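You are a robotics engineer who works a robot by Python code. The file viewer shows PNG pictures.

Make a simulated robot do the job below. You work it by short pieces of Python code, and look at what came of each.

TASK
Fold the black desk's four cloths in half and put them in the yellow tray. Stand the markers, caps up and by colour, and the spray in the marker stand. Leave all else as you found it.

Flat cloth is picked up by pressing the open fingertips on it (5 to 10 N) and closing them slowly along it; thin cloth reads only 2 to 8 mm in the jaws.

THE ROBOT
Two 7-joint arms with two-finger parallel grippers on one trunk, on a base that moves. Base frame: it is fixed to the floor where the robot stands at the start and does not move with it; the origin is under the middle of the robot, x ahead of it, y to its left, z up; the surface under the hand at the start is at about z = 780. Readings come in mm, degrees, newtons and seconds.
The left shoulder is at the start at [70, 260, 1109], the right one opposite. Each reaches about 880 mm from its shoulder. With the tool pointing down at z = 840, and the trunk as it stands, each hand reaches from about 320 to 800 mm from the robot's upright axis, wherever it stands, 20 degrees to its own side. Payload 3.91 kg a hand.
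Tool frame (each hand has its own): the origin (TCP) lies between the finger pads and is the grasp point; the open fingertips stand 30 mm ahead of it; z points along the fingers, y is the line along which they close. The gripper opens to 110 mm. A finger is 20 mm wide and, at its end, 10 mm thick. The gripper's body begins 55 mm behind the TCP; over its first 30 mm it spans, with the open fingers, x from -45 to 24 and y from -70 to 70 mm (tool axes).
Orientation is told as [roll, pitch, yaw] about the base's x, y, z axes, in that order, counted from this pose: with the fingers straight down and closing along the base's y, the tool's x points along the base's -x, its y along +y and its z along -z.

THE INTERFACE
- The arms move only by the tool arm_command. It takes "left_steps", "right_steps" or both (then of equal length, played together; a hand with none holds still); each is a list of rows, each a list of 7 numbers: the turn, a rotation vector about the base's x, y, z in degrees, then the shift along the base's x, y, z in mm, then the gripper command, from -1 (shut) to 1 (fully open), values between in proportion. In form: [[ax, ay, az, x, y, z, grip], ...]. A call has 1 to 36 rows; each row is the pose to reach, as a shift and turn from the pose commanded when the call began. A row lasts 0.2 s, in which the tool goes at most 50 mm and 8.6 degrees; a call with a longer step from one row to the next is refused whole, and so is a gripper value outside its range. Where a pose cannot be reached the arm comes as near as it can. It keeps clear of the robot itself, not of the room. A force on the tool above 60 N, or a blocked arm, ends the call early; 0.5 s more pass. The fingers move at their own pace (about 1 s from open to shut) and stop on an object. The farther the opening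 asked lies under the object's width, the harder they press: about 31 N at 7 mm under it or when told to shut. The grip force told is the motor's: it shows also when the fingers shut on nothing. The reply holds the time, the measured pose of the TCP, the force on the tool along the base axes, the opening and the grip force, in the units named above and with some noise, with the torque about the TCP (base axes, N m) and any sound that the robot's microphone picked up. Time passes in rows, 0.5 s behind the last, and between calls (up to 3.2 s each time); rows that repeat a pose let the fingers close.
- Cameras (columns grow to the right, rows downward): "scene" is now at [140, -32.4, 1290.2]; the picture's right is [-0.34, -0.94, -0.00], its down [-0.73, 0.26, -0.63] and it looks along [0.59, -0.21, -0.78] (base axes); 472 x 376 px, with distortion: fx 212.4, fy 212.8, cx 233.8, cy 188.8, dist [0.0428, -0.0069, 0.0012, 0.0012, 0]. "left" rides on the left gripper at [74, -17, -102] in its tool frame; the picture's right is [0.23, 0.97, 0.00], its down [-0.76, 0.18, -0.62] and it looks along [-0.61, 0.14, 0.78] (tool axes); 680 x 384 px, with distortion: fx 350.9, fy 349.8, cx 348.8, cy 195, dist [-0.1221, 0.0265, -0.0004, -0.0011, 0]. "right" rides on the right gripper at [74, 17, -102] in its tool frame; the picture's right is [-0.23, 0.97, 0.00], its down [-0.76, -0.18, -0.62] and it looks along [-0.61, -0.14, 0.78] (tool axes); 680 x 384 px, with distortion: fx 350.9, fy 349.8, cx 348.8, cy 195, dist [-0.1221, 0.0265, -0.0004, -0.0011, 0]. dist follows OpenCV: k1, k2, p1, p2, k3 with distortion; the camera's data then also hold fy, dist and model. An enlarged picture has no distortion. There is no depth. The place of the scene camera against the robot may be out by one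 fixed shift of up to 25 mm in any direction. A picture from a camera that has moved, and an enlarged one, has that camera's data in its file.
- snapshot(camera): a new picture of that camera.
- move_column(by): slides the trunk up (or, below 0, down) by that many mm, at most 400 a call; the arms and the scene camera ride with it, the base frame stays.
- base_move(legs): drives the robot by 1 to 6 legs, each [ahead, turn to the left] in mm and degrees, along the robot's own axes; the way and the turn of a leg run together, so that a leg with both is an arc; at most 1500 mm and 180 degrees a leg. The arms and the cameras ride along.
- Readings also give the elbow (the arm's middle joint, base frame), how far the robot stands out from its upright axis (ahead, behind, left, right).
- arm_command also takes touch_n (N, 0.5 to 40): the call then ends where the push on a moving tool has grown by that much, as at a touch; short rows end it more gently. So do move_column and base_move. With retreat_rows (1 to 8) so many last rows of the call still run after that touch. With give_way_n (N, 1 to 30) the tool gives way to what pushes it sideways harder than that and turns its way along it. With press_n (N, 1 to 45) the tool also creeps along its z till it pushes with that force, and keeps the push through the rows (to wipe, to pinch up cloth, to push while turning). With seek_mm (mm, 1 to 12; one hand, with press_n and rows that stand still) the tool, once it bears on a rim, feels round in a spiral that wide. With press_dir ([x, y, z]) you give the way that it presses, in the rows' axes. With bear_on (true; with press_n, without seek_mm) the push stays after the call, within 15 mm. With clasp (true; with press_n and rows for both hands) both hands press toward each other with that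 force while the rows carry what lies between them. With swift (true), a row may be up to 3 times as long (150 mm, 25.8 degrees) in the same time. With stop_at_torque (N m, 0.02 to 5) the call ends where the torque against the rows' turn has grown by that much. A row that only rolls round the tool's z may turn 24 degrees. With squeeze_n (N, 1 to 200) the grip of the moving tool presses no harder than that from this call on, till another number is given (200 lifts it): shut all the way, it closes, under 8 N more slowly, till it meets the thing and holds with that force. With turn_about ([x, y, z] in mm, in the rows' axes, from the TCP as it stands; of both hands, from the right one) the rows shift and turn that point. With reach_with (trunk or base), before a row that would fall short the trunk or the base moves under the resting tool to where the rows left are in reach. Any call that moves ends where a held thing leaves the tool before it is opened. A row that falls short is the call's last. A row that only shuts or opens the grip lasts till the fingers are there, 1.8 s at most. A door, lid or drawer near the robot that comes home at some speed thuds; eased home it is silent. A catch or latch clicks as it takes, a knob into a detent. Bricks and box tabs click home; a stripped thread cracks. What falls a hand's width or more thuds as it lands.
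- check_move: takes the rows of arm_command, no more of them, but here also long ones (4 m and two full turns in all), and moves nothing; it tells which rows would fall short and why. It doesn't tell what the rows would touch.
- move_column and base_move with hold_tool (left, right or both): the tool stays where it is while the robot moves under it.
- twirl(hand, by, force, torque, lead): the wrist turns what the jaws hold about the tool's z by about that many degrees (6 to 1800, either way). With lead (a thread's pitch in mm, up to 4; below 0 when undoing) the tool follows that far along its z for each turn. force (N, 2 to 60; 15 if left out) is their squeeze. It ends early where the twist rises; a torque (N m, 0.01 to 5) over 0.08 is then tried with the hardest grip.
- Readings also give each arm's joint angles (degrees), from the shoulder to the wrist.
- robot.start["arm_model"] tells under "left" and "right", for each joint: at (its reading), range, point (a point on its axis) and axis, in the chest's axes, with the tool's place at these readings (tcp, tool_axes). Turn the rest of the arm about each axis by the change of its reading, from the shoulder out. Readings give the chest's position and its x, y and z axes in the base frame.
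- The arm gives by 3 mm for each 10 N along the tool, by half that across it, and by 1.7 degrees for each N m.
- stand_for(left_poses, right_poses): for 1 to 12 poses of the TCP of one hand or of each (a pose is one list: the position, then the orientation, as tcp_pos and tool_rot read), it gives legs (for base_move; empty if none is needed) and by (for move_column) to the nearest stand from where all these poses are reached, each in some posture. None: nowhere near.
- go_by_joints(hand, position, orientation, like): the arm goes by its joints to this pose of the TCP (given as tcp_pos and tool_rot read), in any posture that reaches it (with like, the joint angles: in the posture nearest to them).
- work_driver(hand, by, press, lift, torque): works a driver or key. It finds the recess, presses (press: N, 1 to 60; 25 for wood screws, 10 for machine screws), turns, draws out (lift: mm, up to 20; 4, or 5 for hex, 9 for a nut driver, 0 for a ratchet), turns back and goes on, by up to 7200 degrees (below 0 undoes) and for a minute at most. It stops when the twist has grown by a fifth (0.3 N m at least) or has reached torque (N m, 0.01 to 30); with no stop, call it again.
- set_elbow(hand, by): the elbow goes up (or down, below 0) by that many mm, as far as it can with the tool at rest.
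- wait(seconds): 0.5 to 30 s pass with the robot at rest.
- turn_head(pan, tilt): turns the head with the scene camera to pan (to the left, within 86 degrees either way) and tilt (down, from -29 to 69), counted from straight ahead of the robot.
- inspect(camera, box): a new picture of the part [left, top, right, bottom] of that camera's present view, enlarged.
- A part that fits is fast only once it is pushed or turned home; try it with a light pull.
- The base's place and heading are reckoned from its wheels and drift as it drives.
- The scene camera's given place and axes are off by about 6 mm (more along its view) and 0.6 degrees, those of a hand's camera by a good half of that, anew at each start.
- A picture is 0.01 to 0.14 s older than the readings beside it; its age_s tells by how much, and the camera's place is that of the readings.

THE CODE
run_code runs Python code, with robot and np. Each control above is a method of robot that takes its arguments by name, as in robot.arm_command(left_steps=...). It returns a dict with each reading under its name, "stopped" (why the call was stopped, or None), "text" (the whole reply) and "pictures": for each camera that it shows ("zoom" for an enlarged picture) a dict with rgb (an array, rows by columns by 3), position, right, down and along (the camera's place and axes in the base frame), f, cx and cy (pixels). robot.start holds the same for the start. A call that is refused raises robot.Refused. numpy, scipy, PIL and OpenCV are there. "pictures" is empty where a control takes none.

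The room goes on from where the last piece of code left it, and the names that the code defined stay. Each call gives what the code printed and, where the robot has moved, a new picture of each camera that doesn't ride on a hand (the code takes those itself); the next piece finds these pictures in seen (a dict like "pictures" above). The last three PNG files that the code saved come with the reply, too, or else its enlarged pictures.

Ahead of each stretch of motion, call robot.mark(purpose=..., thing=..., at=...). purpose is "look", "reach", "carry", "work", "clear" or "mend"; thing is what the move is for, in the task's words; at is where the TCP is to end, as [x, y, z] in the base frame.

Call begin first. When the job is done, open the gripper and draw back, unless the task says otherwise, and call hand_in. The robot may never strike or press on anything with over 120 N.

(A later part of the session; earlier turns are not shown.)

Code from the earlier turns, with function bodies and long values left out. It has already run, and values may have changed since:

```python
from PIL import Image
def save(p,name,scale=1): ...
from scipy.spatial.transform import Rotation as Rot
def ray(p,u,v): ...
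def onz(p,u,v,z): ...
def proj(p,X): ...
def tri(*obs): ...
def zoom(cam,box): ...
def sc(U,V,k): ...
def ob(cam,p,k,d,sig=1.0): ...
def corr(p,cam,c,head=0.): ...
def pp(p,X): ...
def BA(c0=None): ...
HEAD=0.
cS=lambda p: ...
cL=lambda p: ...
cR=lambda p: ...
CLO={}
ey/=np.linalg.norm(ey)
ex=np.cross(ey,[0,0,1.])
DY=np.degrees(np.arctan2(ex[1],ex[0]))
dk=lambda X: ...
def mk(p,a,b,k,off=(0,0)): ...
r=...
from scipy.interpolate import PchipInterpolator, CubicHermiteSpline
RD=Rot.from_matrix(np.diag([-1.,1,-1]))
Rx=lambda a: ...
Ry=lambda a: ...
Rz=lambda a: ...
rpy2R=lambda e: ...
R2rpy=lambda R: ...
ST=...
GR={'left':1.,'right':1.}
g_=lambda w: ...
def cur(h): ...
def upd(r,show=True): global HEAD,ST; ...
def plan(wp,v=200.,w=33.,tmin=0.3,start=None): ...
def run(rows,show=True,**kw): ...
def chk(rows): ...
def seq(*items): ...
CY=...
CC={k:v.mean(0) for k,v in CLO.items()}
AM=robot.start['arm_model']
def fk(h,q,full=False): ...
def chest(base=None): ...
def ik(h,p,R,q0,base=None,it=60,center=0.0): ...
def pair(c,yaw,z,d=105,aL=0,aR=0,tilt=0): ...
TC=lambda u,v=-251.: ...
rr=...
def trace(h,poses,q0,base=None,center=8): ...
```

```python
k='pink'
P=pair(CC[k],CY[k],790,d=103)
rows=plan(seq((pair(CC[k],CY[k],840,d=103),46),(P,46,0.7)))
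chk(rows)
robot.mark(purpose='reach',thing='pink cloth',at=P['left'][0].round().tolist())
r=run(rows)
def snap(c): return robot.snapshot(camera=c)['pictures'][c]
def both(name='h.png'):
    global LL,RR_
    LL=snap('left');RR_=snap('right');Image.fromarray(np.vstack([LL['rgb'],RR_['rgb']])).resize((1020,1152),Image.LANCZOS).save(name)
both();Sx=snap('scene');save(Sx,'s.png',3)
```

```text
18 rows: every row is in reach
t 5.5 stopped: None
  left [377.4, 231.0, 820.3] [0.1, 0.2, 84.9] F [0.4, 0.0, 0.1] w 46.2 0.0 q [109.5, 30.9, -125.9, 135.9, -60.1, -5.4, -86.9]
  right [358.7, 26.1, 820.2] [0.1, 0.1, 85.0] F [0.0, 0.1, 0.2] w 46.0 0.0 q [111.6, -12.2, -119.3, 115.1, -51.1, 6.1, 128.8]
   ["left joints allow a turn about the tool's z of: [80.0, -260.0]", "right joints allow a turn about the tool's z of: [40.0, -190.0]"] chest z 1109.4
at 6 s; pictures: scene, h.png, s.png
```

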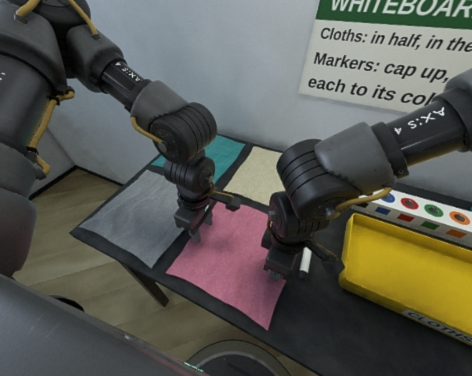

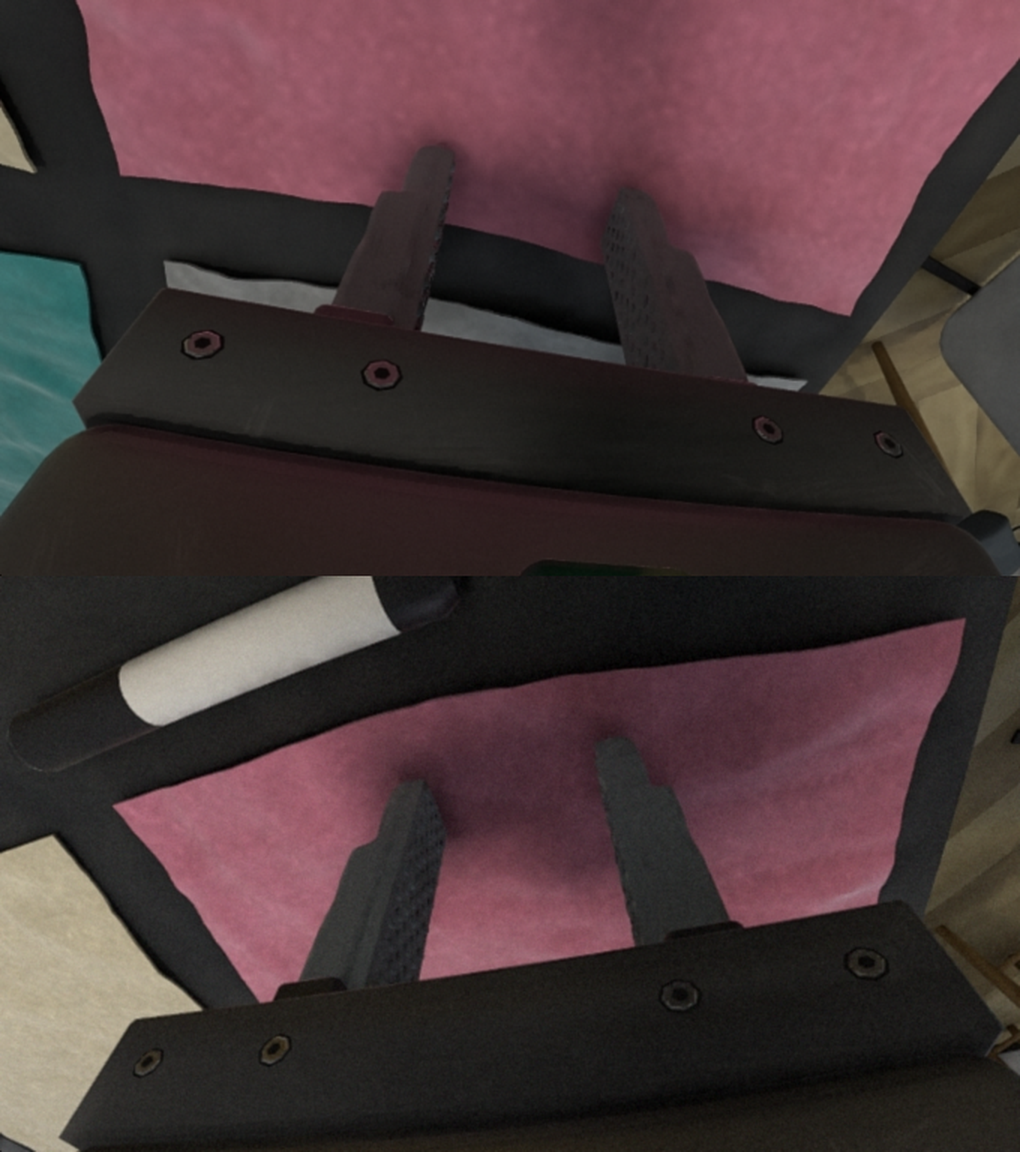

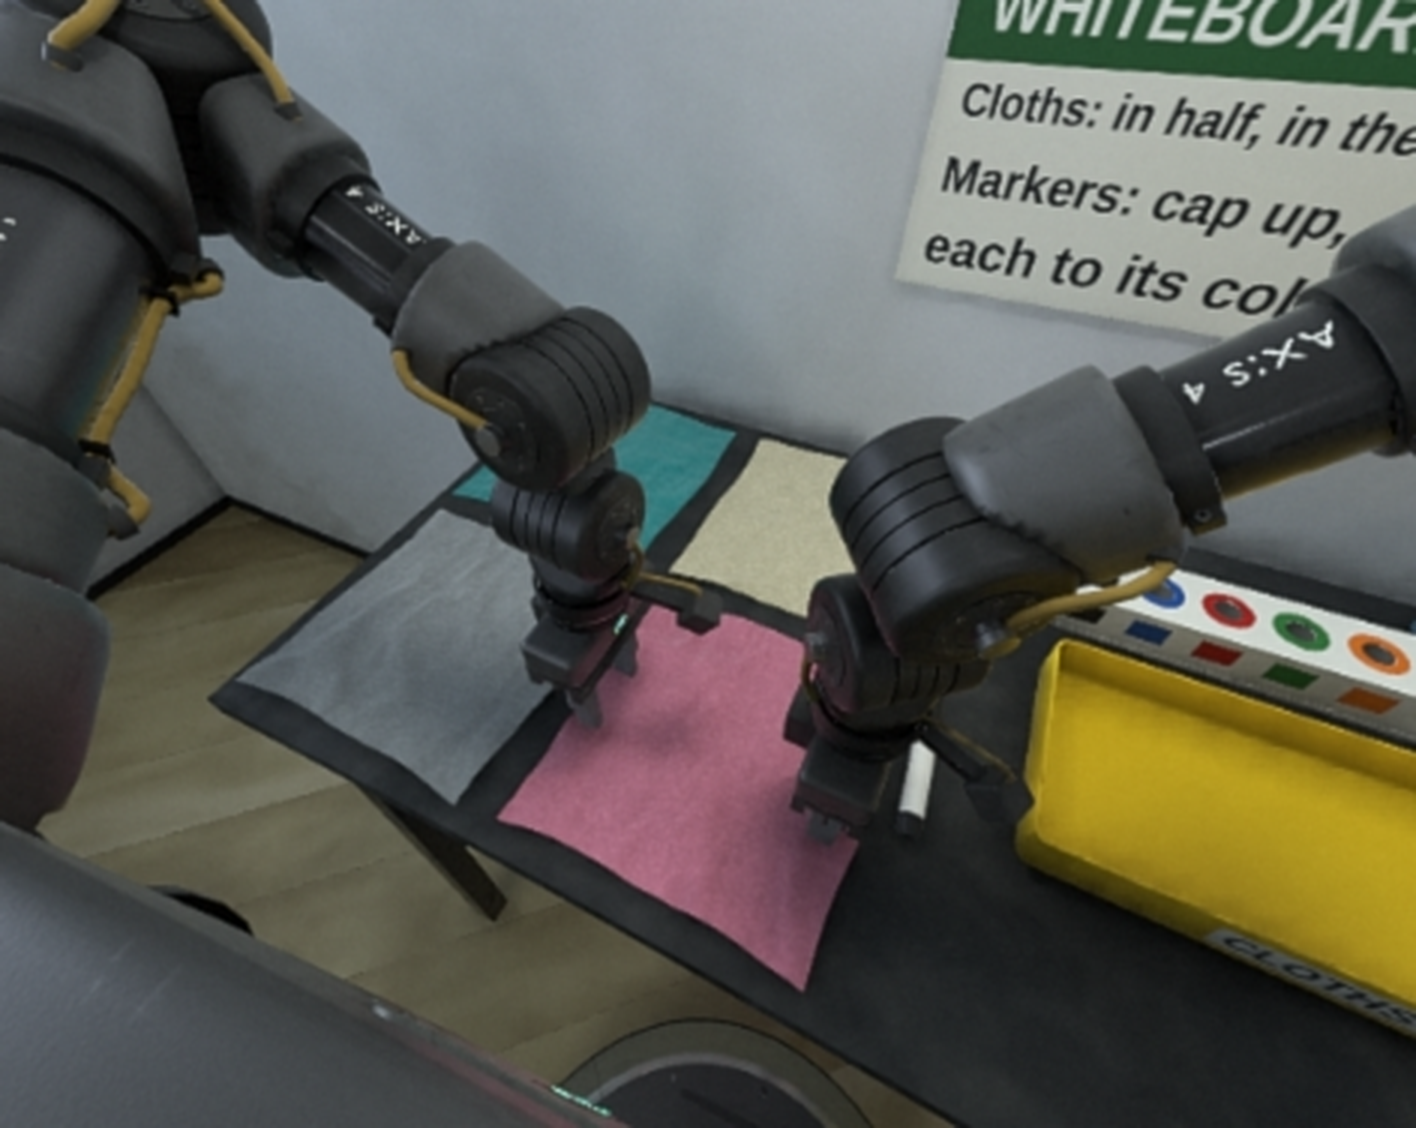

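```python
a=[onz(cL(LL),*sc(*q,1.5),783) for q in [(120,176),(851,316)]];b=[onz(cR(RR_),*sc(*q,1.5),783) for q in [(113,229),(965,42)]]
print(a,np.mean(a,0),b,np.mean(b,0))
okc=abs(np.mean(a,0)[0]-379.3)<4 and abs(np.mean(b,0)[0]-356.8)<4
if okc:
    robot.mark(purpose='reach',thing='pink cloth',at=[377,231,812])
    rows={h+'_steps':[[0,0,0,0,0,-min(4,2*(i+1)),GR[h]] for i in range(5)] for h in ('left','right')}
    r=run(rows,press_n=7)
    both()
```

```text
[array([505.1, 241.8, 783. ]), array([250. , 265.7, 783. ])] [377.6 253.7 783. ] [array([484.8,  -8.4, 783. ]), array([230.1,  14.7, 783. ])] [357.4   3.2 783. ]
t 6.7 stopped: None
  left [377.4, 231.5, 811.6] [0.0, -0.1, 84.9] F [1.0, 1.4, 8.6] w 46.2 0.2 q [108.0, 30.7, -126.2, 135.1, -60.1, -6.8, -87.5]
  right [359.2, 26.0, 811.5] [0.0, 0.1, 85.0] F [0.3, -0.4, 9.0] w 46.0 0.1 q [110.3, -12.5, -120.1, 114.4, -51.0, 5.1, 128.2]
   ["left joints allow a turn about the tool's z of: [80.0, -260.0]", "right joints allow a turn about the tool's z of: [40.0, -190.0]"] chest z 1109.7
at 7 s; pictures: scene, h.png
```

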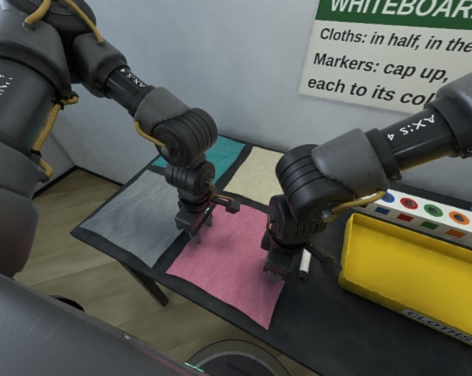

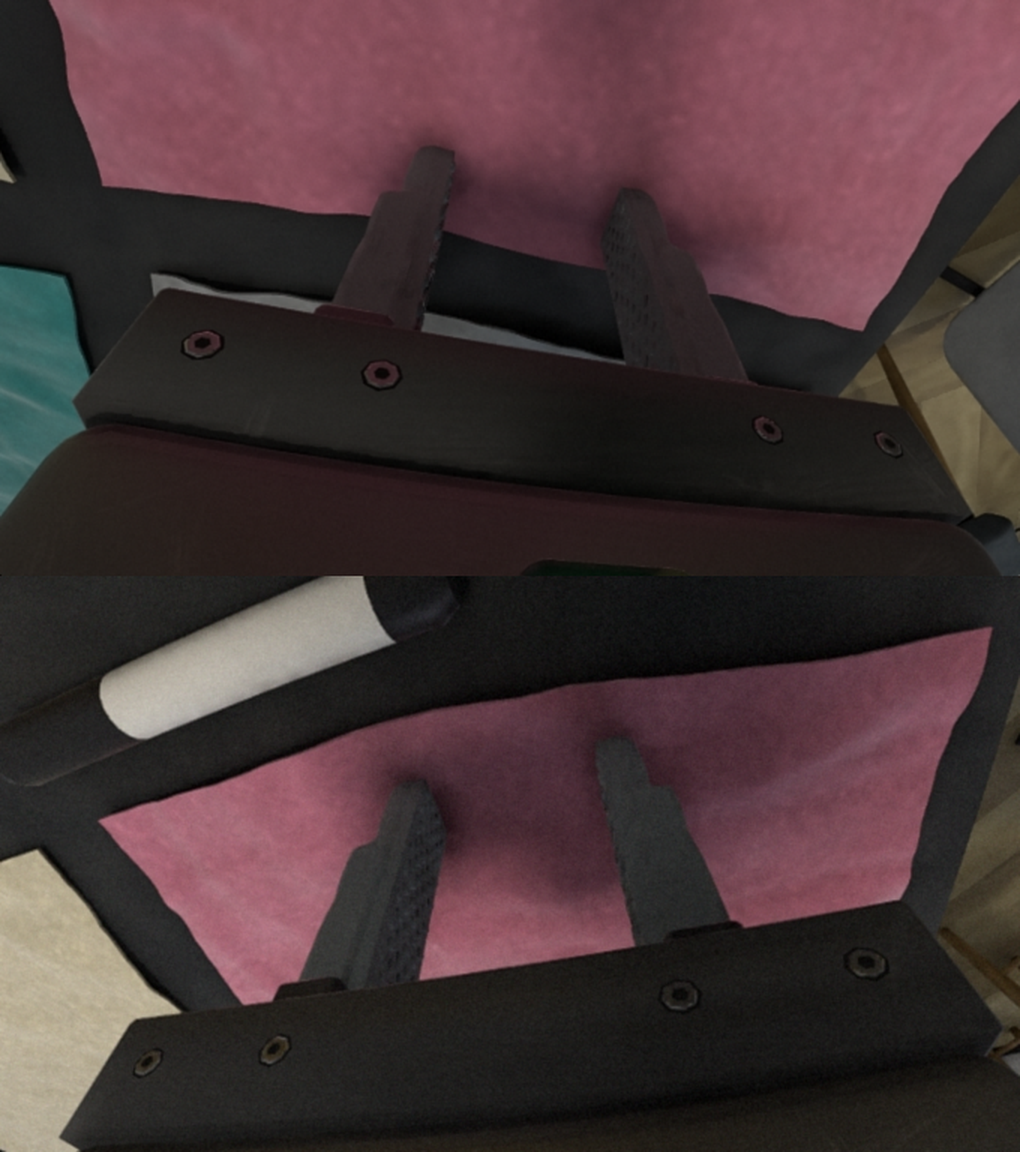

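```python
robot.mark(purpose='work',thing='pink cloth',at=[377,231,812])
def closerows(w0=46,n=8): return {h+'_steps':[[0,0,0,0,0,0,g_(max(0,w0*(1-(i+1)/n)))] for i in range(n+1)] for h in ('left','right')}
r=run(closerows(),press_n=7)
both();Zx=zoom('scene',[150,170,330,335]);save(Zx,'s.png',2.5)
```

```text
t 10.7 stopped: None
  left [376.1, 230.7, 811.6] [-0.1, -0.1, 85.0] F [-1.3, -0.7, 5.8] w 2.3 31.3 q [107.9, 30.6, -126.0, 135.4, -60.4, -7.0, -87.0]
  right [358.2, 26.1, 811.5] [0.0, -0.2, 84.9] F [-2.1, 0.6, 7.7] w 2.8 31.4 q [110.2, -12.3, -119.9, 114.7, -51.0, 4.8, 128.4]
   ["left joints allow a turn about the tool's z of: [80.0, -260.0]", "right joints allow a turn about the tool's z of: [40.0, -190.0]"] chest z 1109.4
at 11 s; pictures: scene, h.png, s.png
```

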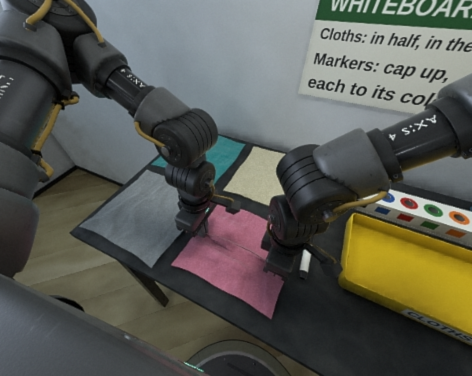

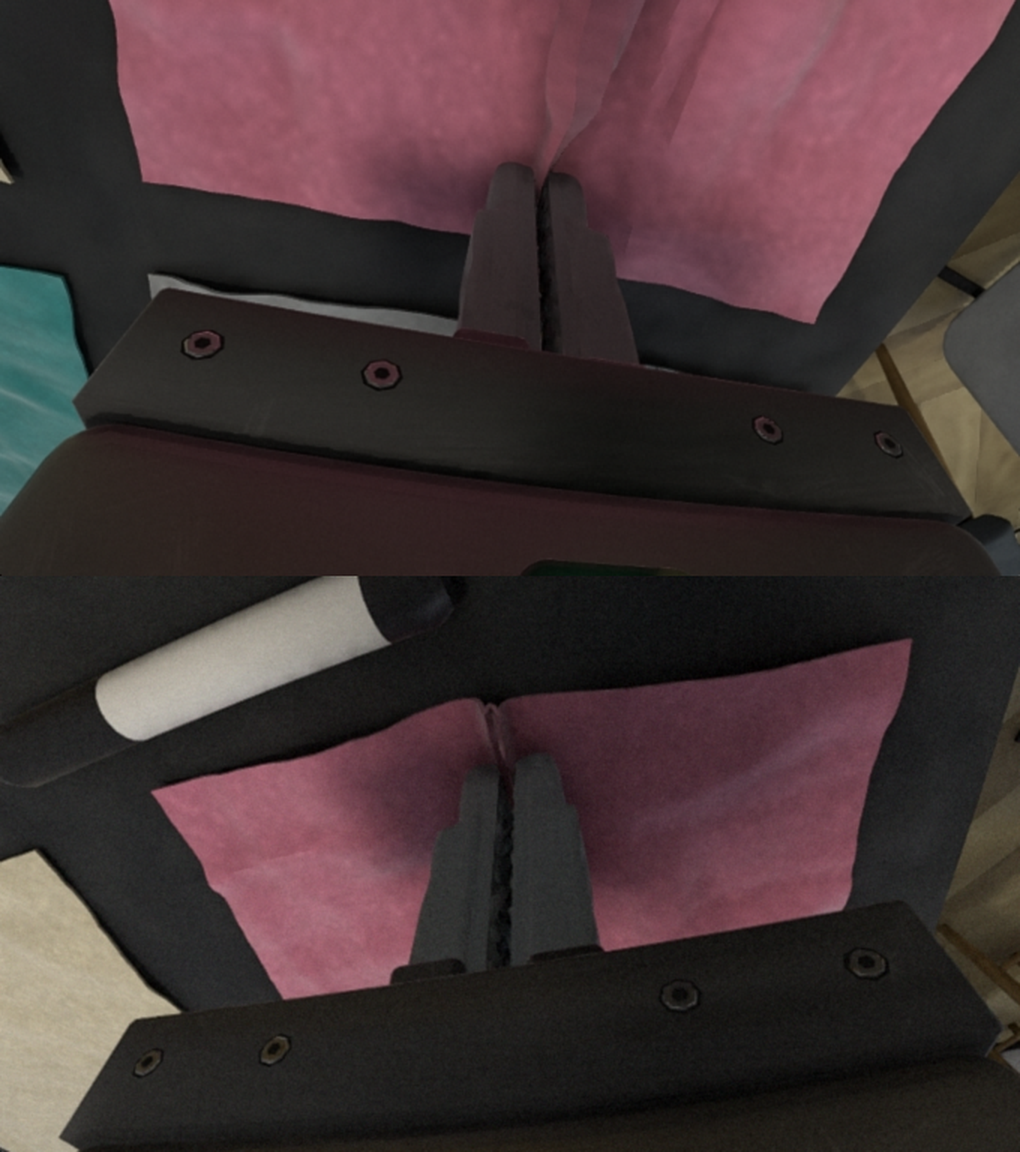

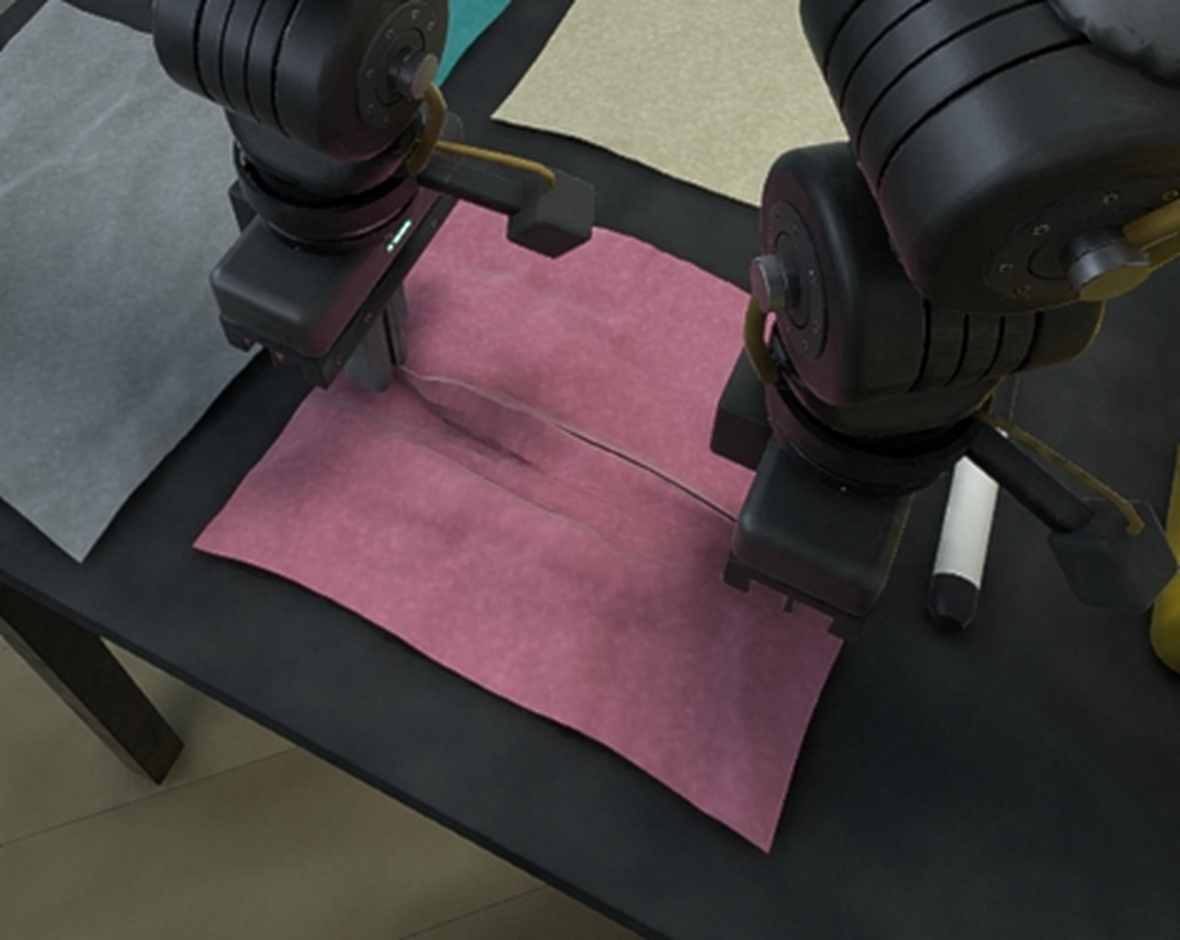

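```python
a=[onz(cL(LL),*sc(*q,1.5),783) for q in [(143,181),(815,323)]];b=[onz(cR(RR_),*sc(*q,1.5),783) for q in [(151,215),(911,63)]]
print(a,np.mean(a,0),b,np.mean(b,0))
c1=CC['pink']+np.array([20,-30,0])
P=pair(c1,CY['pink'],955,d=103)
rows=plan(seq((pair(CC['pink'],CY['pink'],900,d=103),0,1.3),(P,0,0.8)))
chk(rows)
robot.mark(purpose='work',thing='pink cloth',at=P['left'][0].round().tolist())
r=run(rows)
both();Sx=snap('scene');save(Sx,'s.png',3)
```

```text
[array([490.4, 237.8, 783. ]), array([269.8, 263.5, 783. ])] [380.1 250.7 783. ] [array([459.4, -10.3, 783. ]), array([249.9,  13. , 783. ])] [354.7   1.4 783. ]
11 rows: every row is in reach
t 13.4 stopped: None
  left [398.9, 201.2, 982.7] [0.3, 0.2, 85.0] F [0.0, -0.3, -0.2] w 2.3 30.9 q [130.8, 30.0, -114.9, 132.3, -64.0, 24.0, -84.9]
  right [379.8, -4.6, 982.7] [0.2, 0.4, 84.9] F [0.2, 0.4, -0.4] w 2.8 31.0 q [129.4, 0.1, -107.4, 117.4, -56.3, 27.6, 124.5]
   ["left joints allow a turn about the tool's z of: [80.0, -250.0]", "right joints allow a turn about the tool's z of: [50.0, -300.0]"] chest z 1109.9
at 15 s; pictures: scene, h.png, s.png
```

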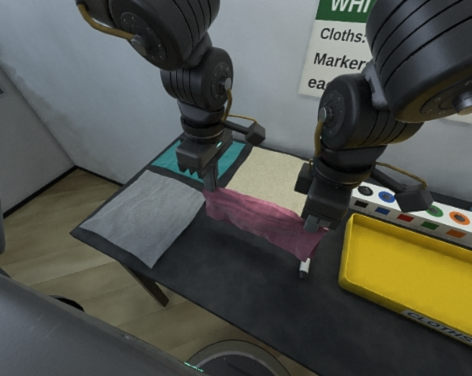

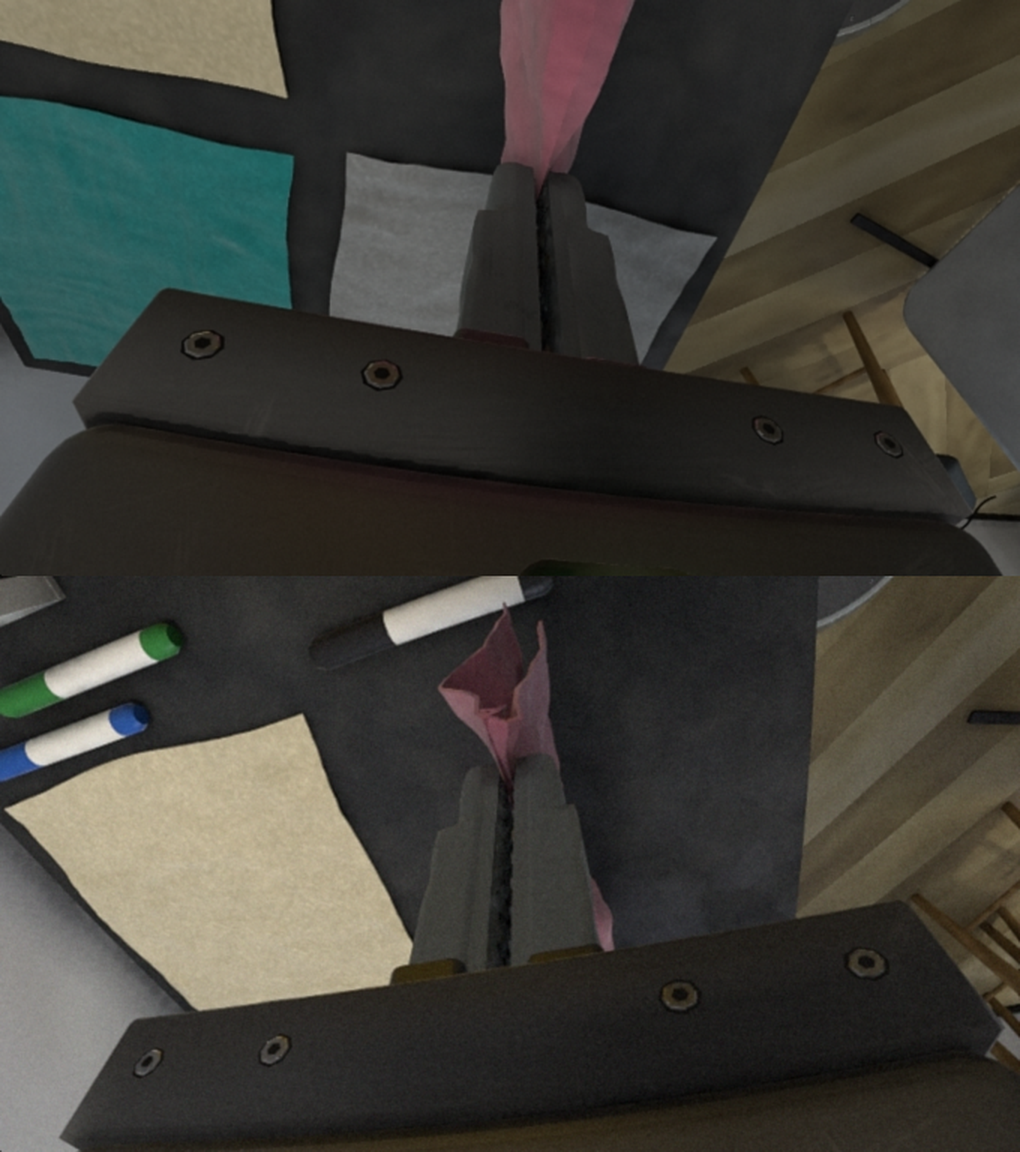

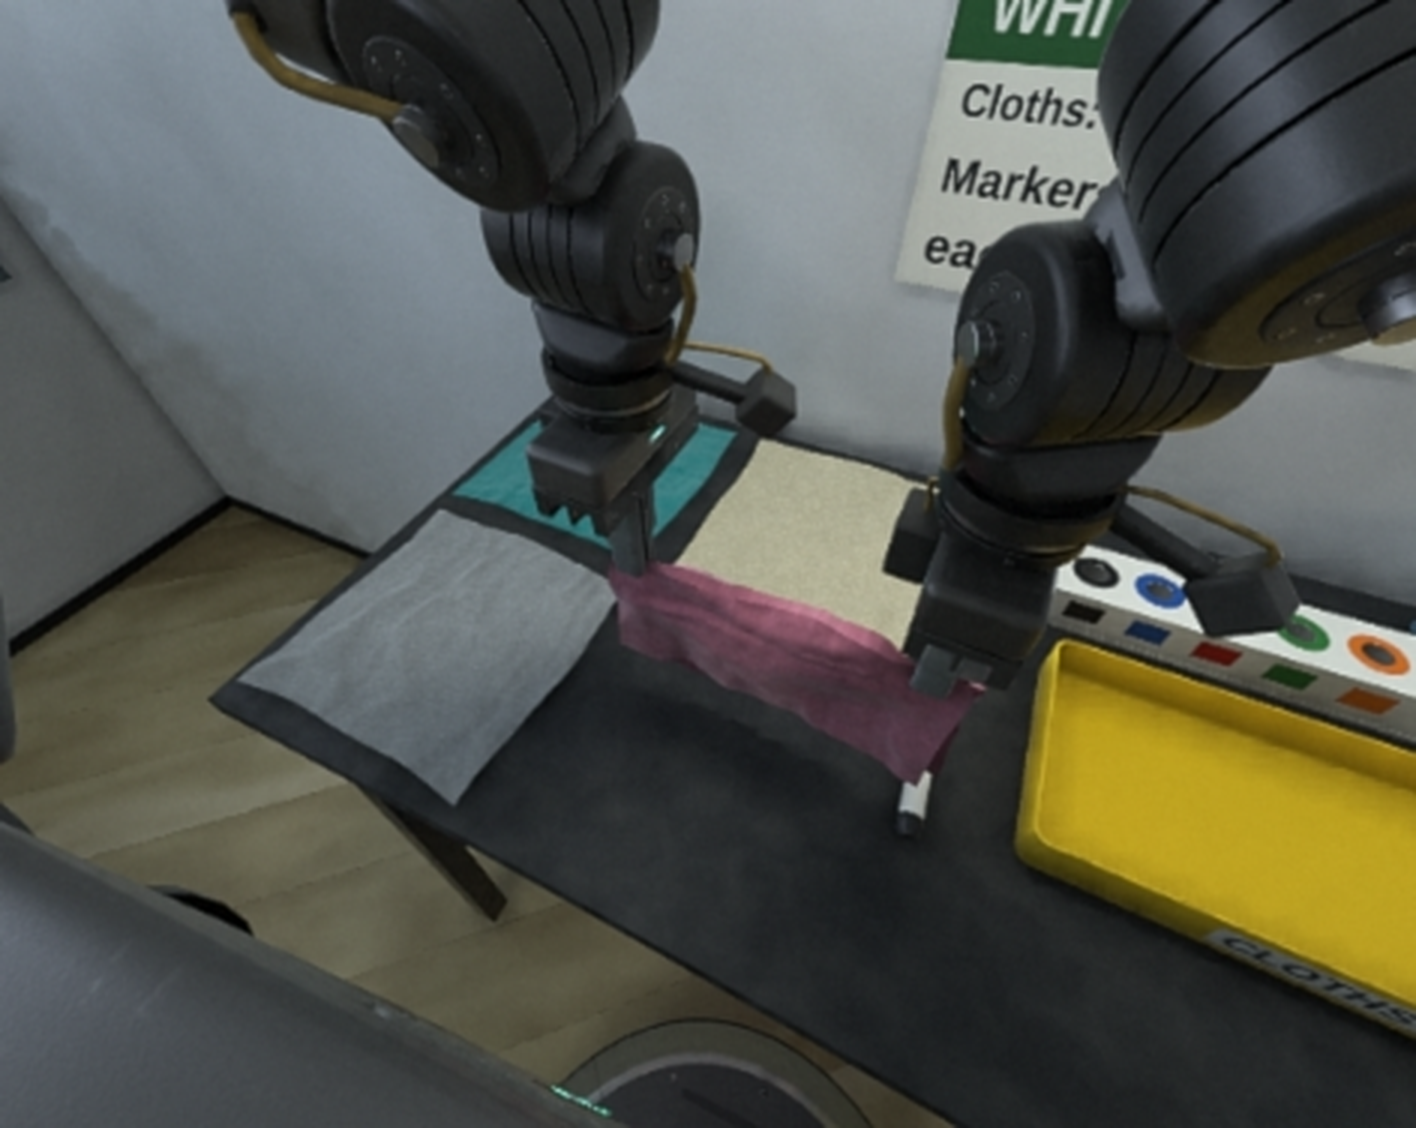

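```python
def laypath(zf,aL=18,aR=0,u0=537,u1=426,tilt=12,Lh=112,v=-251):
    T=lambda u,z,t:pair(TC(u,v),DY,z,d=103,aL=aL,aR=aR,tilt=t)
    du=u0-u1
    return [(T(u0-8,max(950,zf+Lh+35),0),0),(T(u0,zf+Lh+10,0),0,0.6),(T(u0-0.25*du,zf+Lh-14,tilt*.25),0,0.5),(T(u0-0.55*du,zf+Lh*0.58,tilt*.6),0,0.5),(T(u0-0.85*du,zf+Lh*0.26,tilt*.9),0,0.55),(T(u1,zf+8,tilt),0,0.6)]
for aL in (10,15,20):
    lp=laypath(783,aL=aL)
    rows=plan(seq(*lp),v=170);chk(rows)
```

```text
26 rows: left hand would fall short: row 11, 12, 13, 14, 15, 16 (row 11: the arm would meet the robot's body; short by 12.0 mm and 0.0 degrees; no clear posture reaches the last pose from here; it does with the tool turned by [-2.0, -15.0, 3.0] degrees about the base axes; with reach_with the robot looks for a place from which the rows are in reach)
26 rows: every row is in reach
26 rows: every row is in reach
at 15 s; pictures: scene
```

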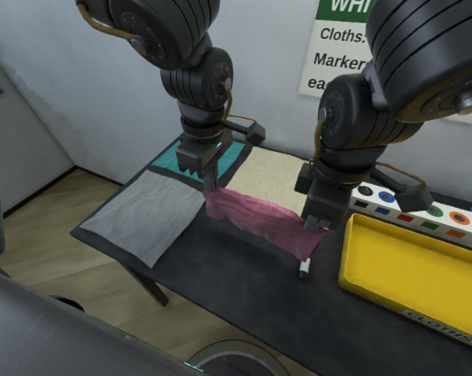

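```python
lp=laypath(783,aL=17)
rows=plan(seq(*lp),v=170)
robot.mark(purpose='carry',thing='pink cloth',at=lp[-1][0]['left'][0].round().tolist())
r=run(rows)
robot.mark(purpose='look',thing='yellow tray',at=ST['left_tcp_pos'])
r=upd(robot.turn_head(pan=-10,tilt=50),False)
both();Sx=snap('scene');save(Sx,'s.png',3)
```

```text
t 20.4 stopped: None
  left [409.1, -168.4, 819.0] [-12.5, 16.3, 82.5] F [0.1, -1.1, 1.5] w 2.3 31.6 q [102.4, -18.3, -112.4, 96.7, -51.0, -8.3, -70.9]
  right [394.5, -382.5, 819.7] [-12.0, -0.3, 86.3] F [0.2, 0.9, 0.3] w 2.8 30.9 q [111.3, 62.5, -127.3, 135.5, -66.2, -17.2, 71.7]
   ["left joints allow a turn about the tool's z of: [70.0, -250.0]", "right joints allow a turn about the tool's z of: [100.0, -240.0]"] chest z 1109.7
at 22 s; pictures: scene, h.png, s.png
```

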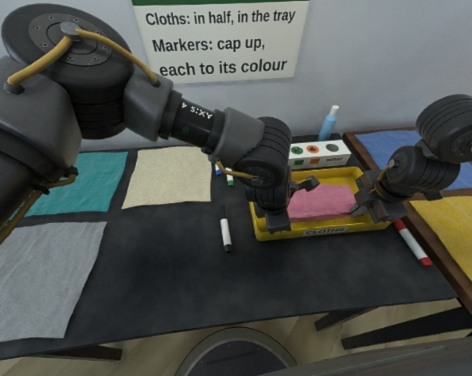

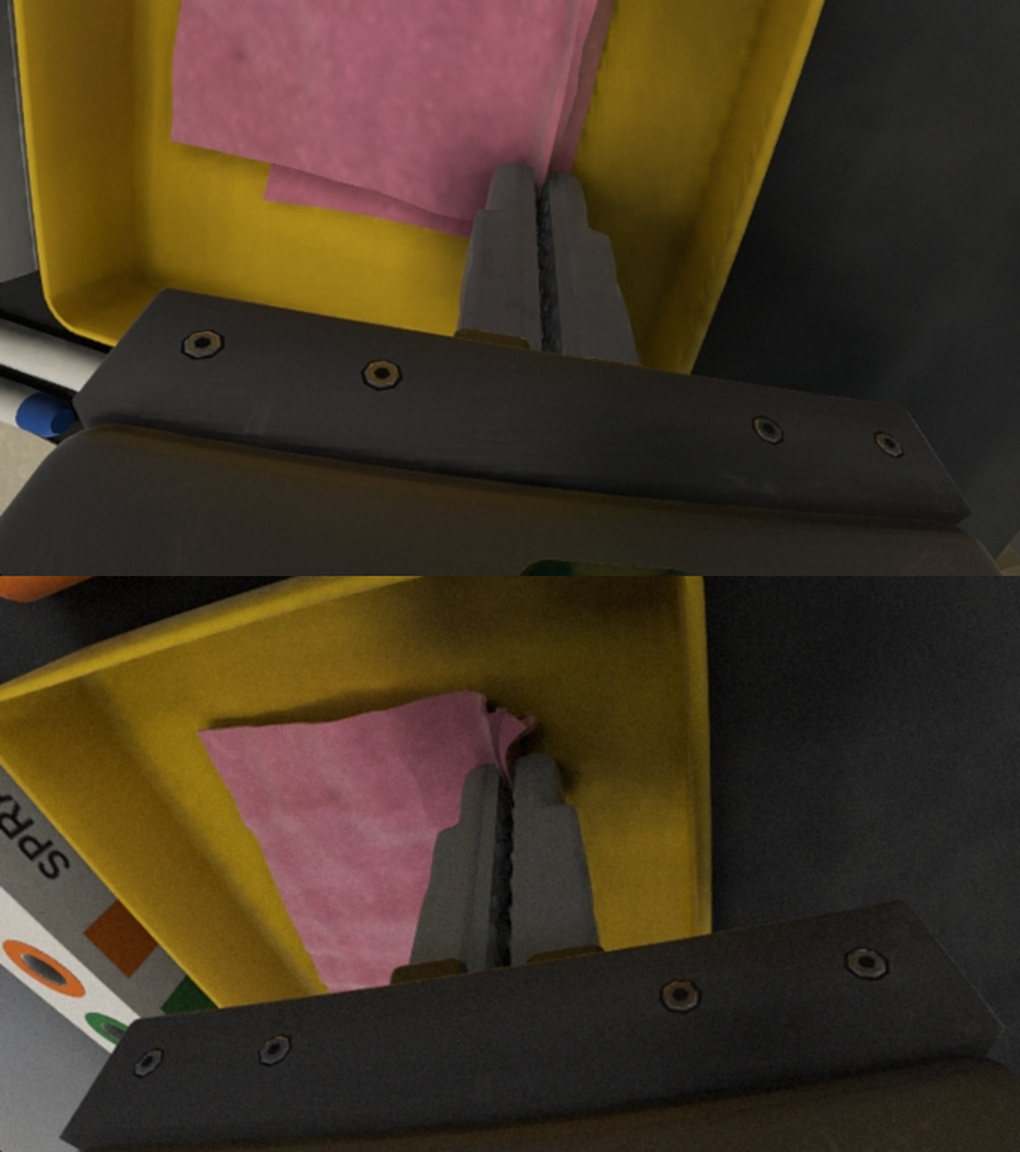

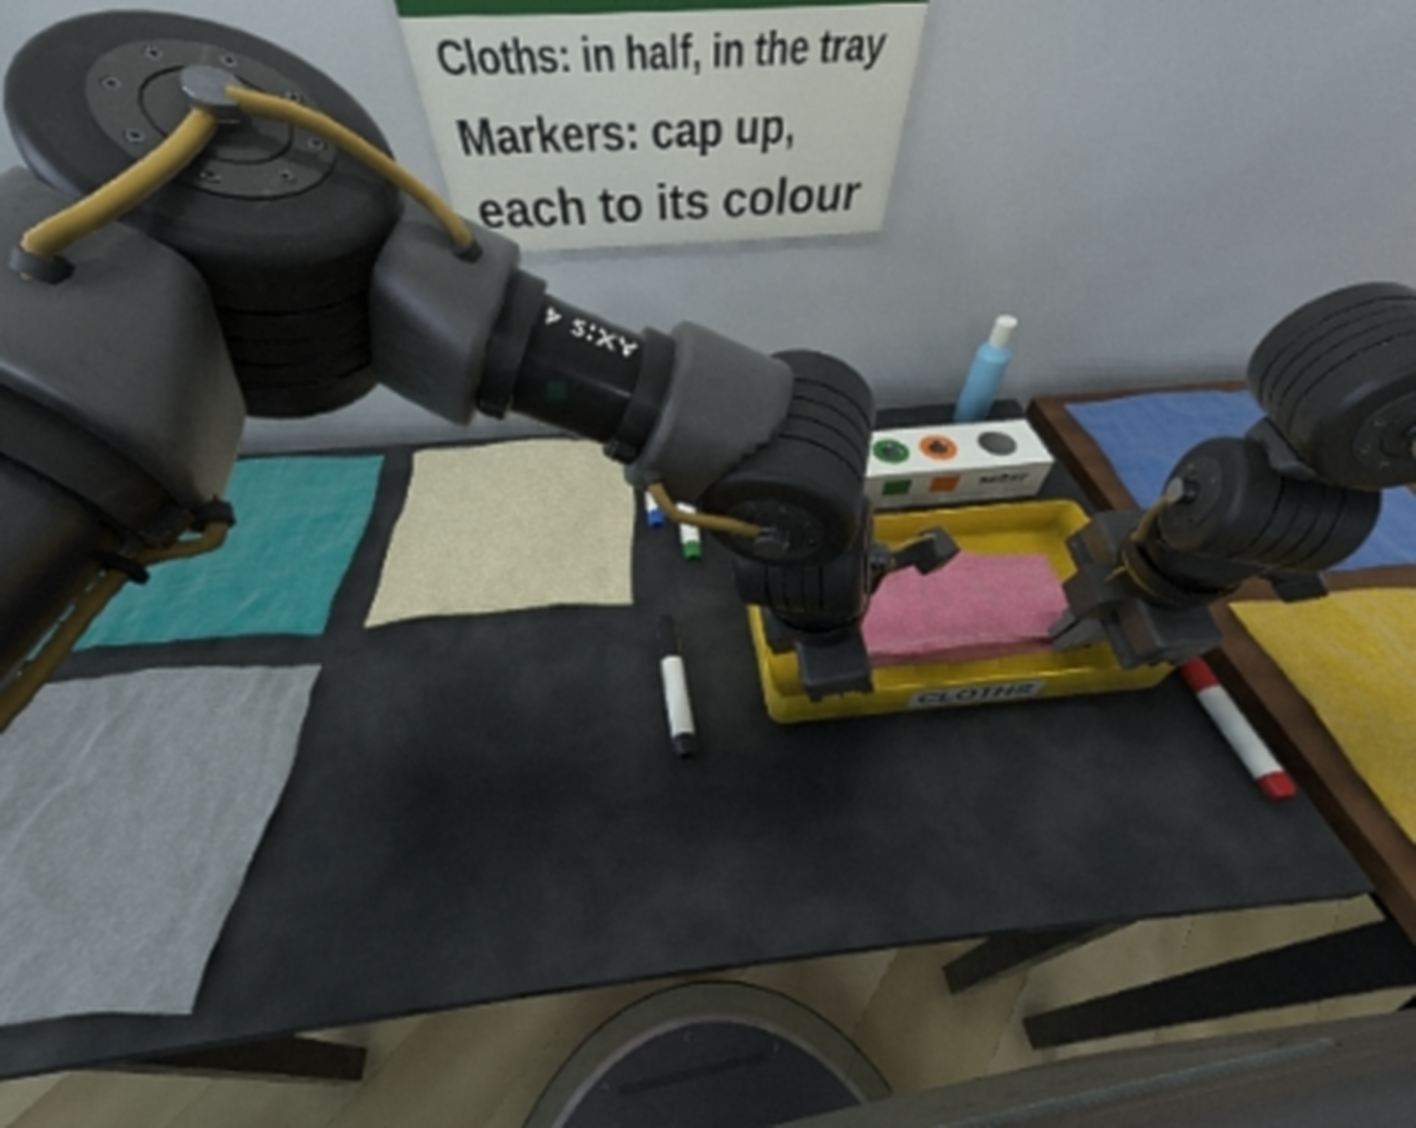

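```python
print('L top corner',dk(onz(cL(LL),*sc(171,140,1.5),789)),'L low corner',dk(onz(cL(LL),*sc(264,199,1.5),785)),'fold bulge',dk(onz(cL(LL),*sc(608,40,1.5),787)))
print('R top corner',dk(onz(cR(RR_),*sc(199,156,1.5),789)),'R fold',dk(onz(cR(RR_),*sc(535,145,1.5),787)))
for h in ('left','right'):
    p,R=cur(h);print(h,'tip',dk(p+R.apply([0,0,30])))
a=zoom('left',[90,0,450,200]);b=zoom('right',[110,50,420,230]);c=zoom('scene',[270,165,380,245])
save(a,'a.png',1.7);save(b,'b.png',1.7);save(c,'c.png',2.2)
```

```text
L top corner [ 546.4 -140.3  789. ] L low corner [ 513.4 -126.9  785. ] fold bulge [ 416.2 -195.4  787. ]
R top corner [ 525.3 -387.3  789. ] R fold [ 417.  -373.2  787. ]
left tip [ 425.8 -148.7  791. ]
right tip [ 426.4 -354.2  790.6]
at 22 s; pictures: a.png, b.png, c.png
```

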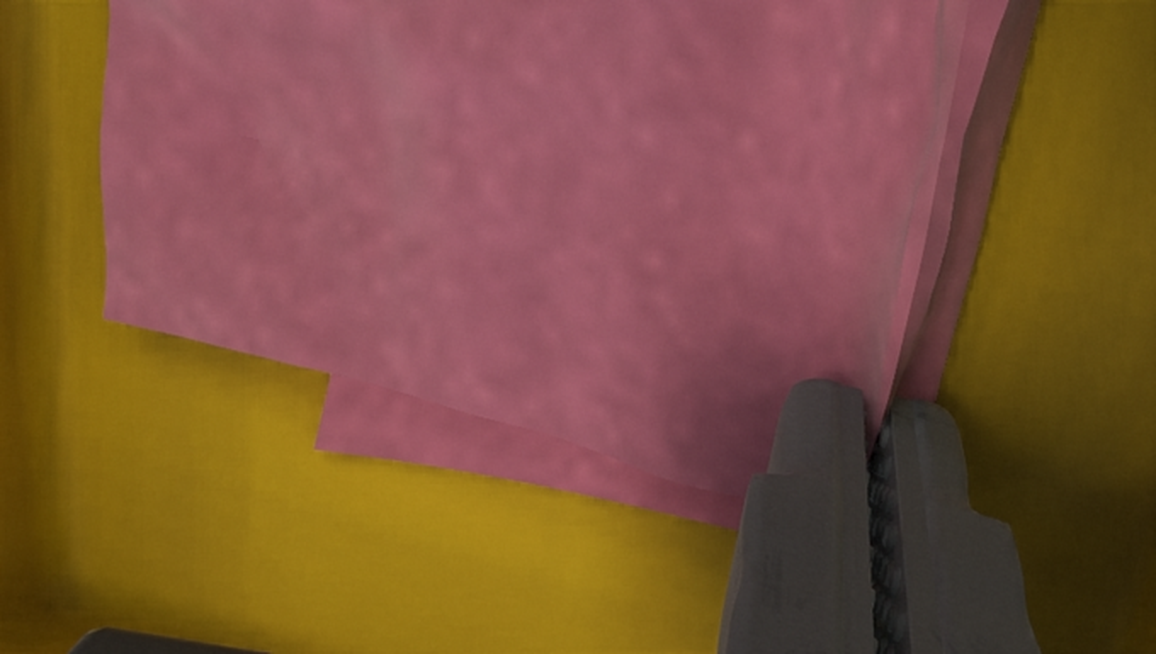

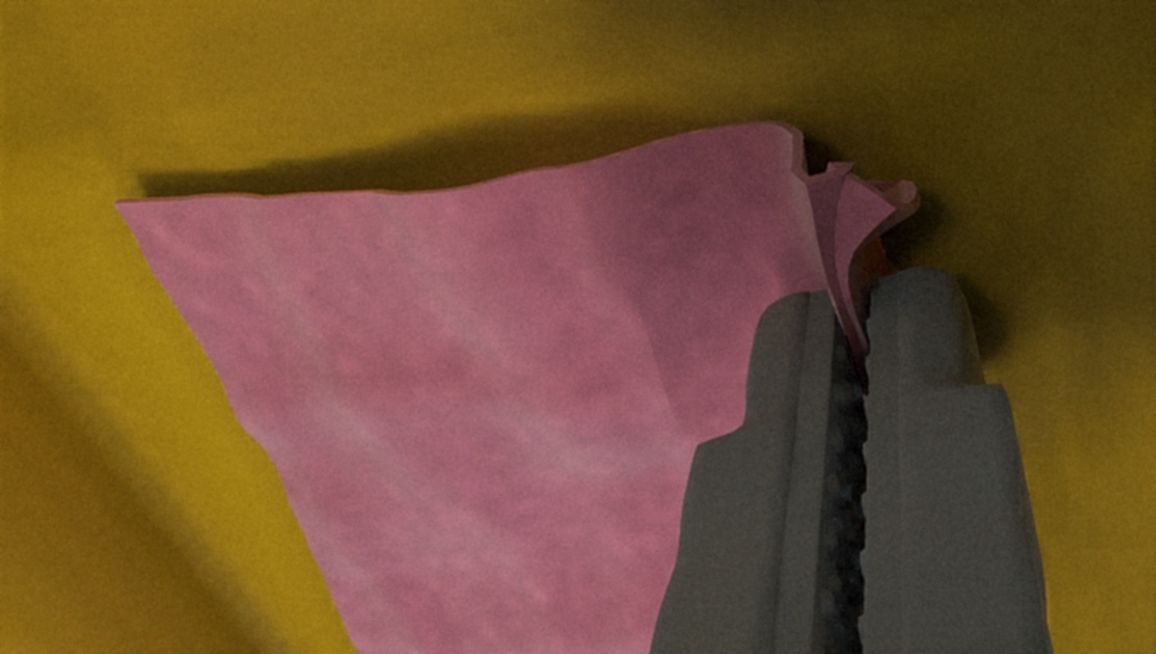

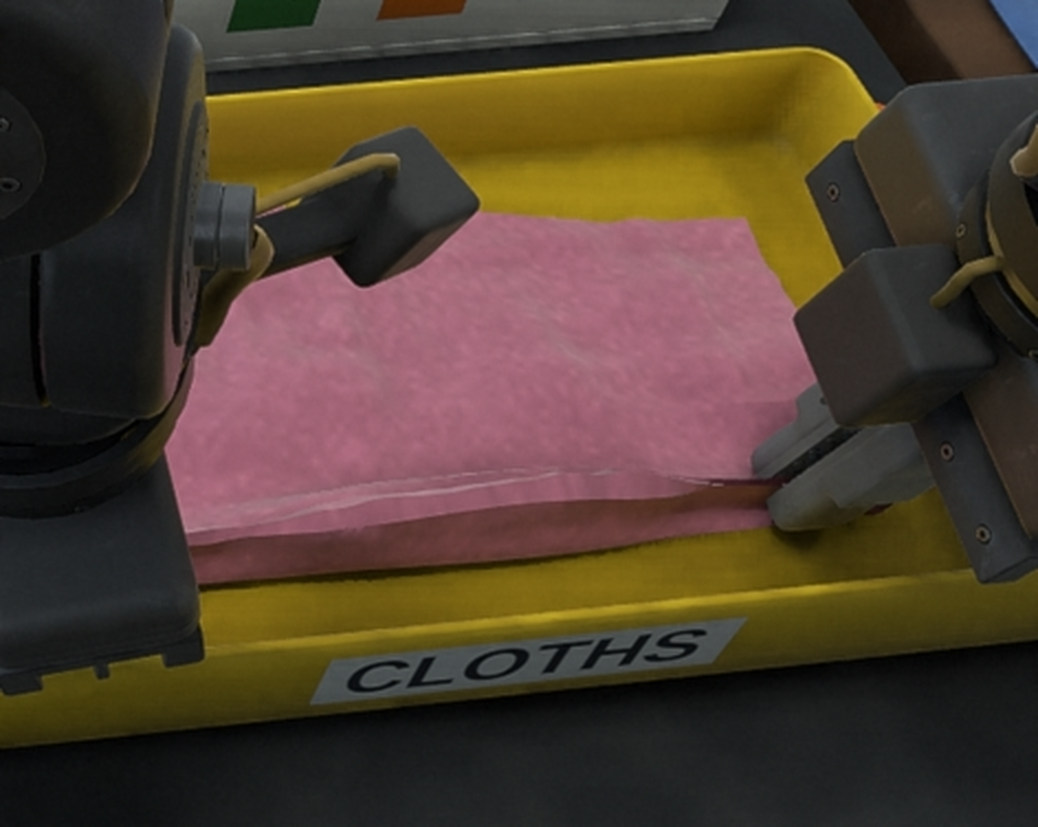

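```python
P=pair(TC(409),DY,792,d=103,aL=17,aR=0,tilt=3)
rows=plan(seq((P,0,1.0)));chk(rows)
robot.mark(purpose='work',thing='pink cloth',at=P['left'][0].round().tolist())
r=run(rows)
both();c=zoom('scene',[240,160,400,255]);save(c,'c.png',2.2)
```

```text
5 rows: every row is in reach
t 23.2 stopped: None
  left [396.9, -166.7, 820.5] [-3.2, 17.4, 85.3] F [0.1, -1.2, 0.3] w 2.3 30.7 q [100.6, -15.9, -110.4, 94.9, -50.2, 0.0, -72.3]
  right [382.1, -380.9, 822.4] [-3.0, 0.1, 86.3] F [0.4, 0.9, -0.1] w 2.8 31.5 q [112.2, 60.0, -127.0, 132.7, -68.9, -6.5, 72.1]
   ["left joints allow a turn about the tool's z of: [110.0, -250.0]", "right joints allow a turn about the tool's z of: [100.0, -240.0]"] chest z 1109.6
at 23 s; pictures: scene, h.png, c.png
```

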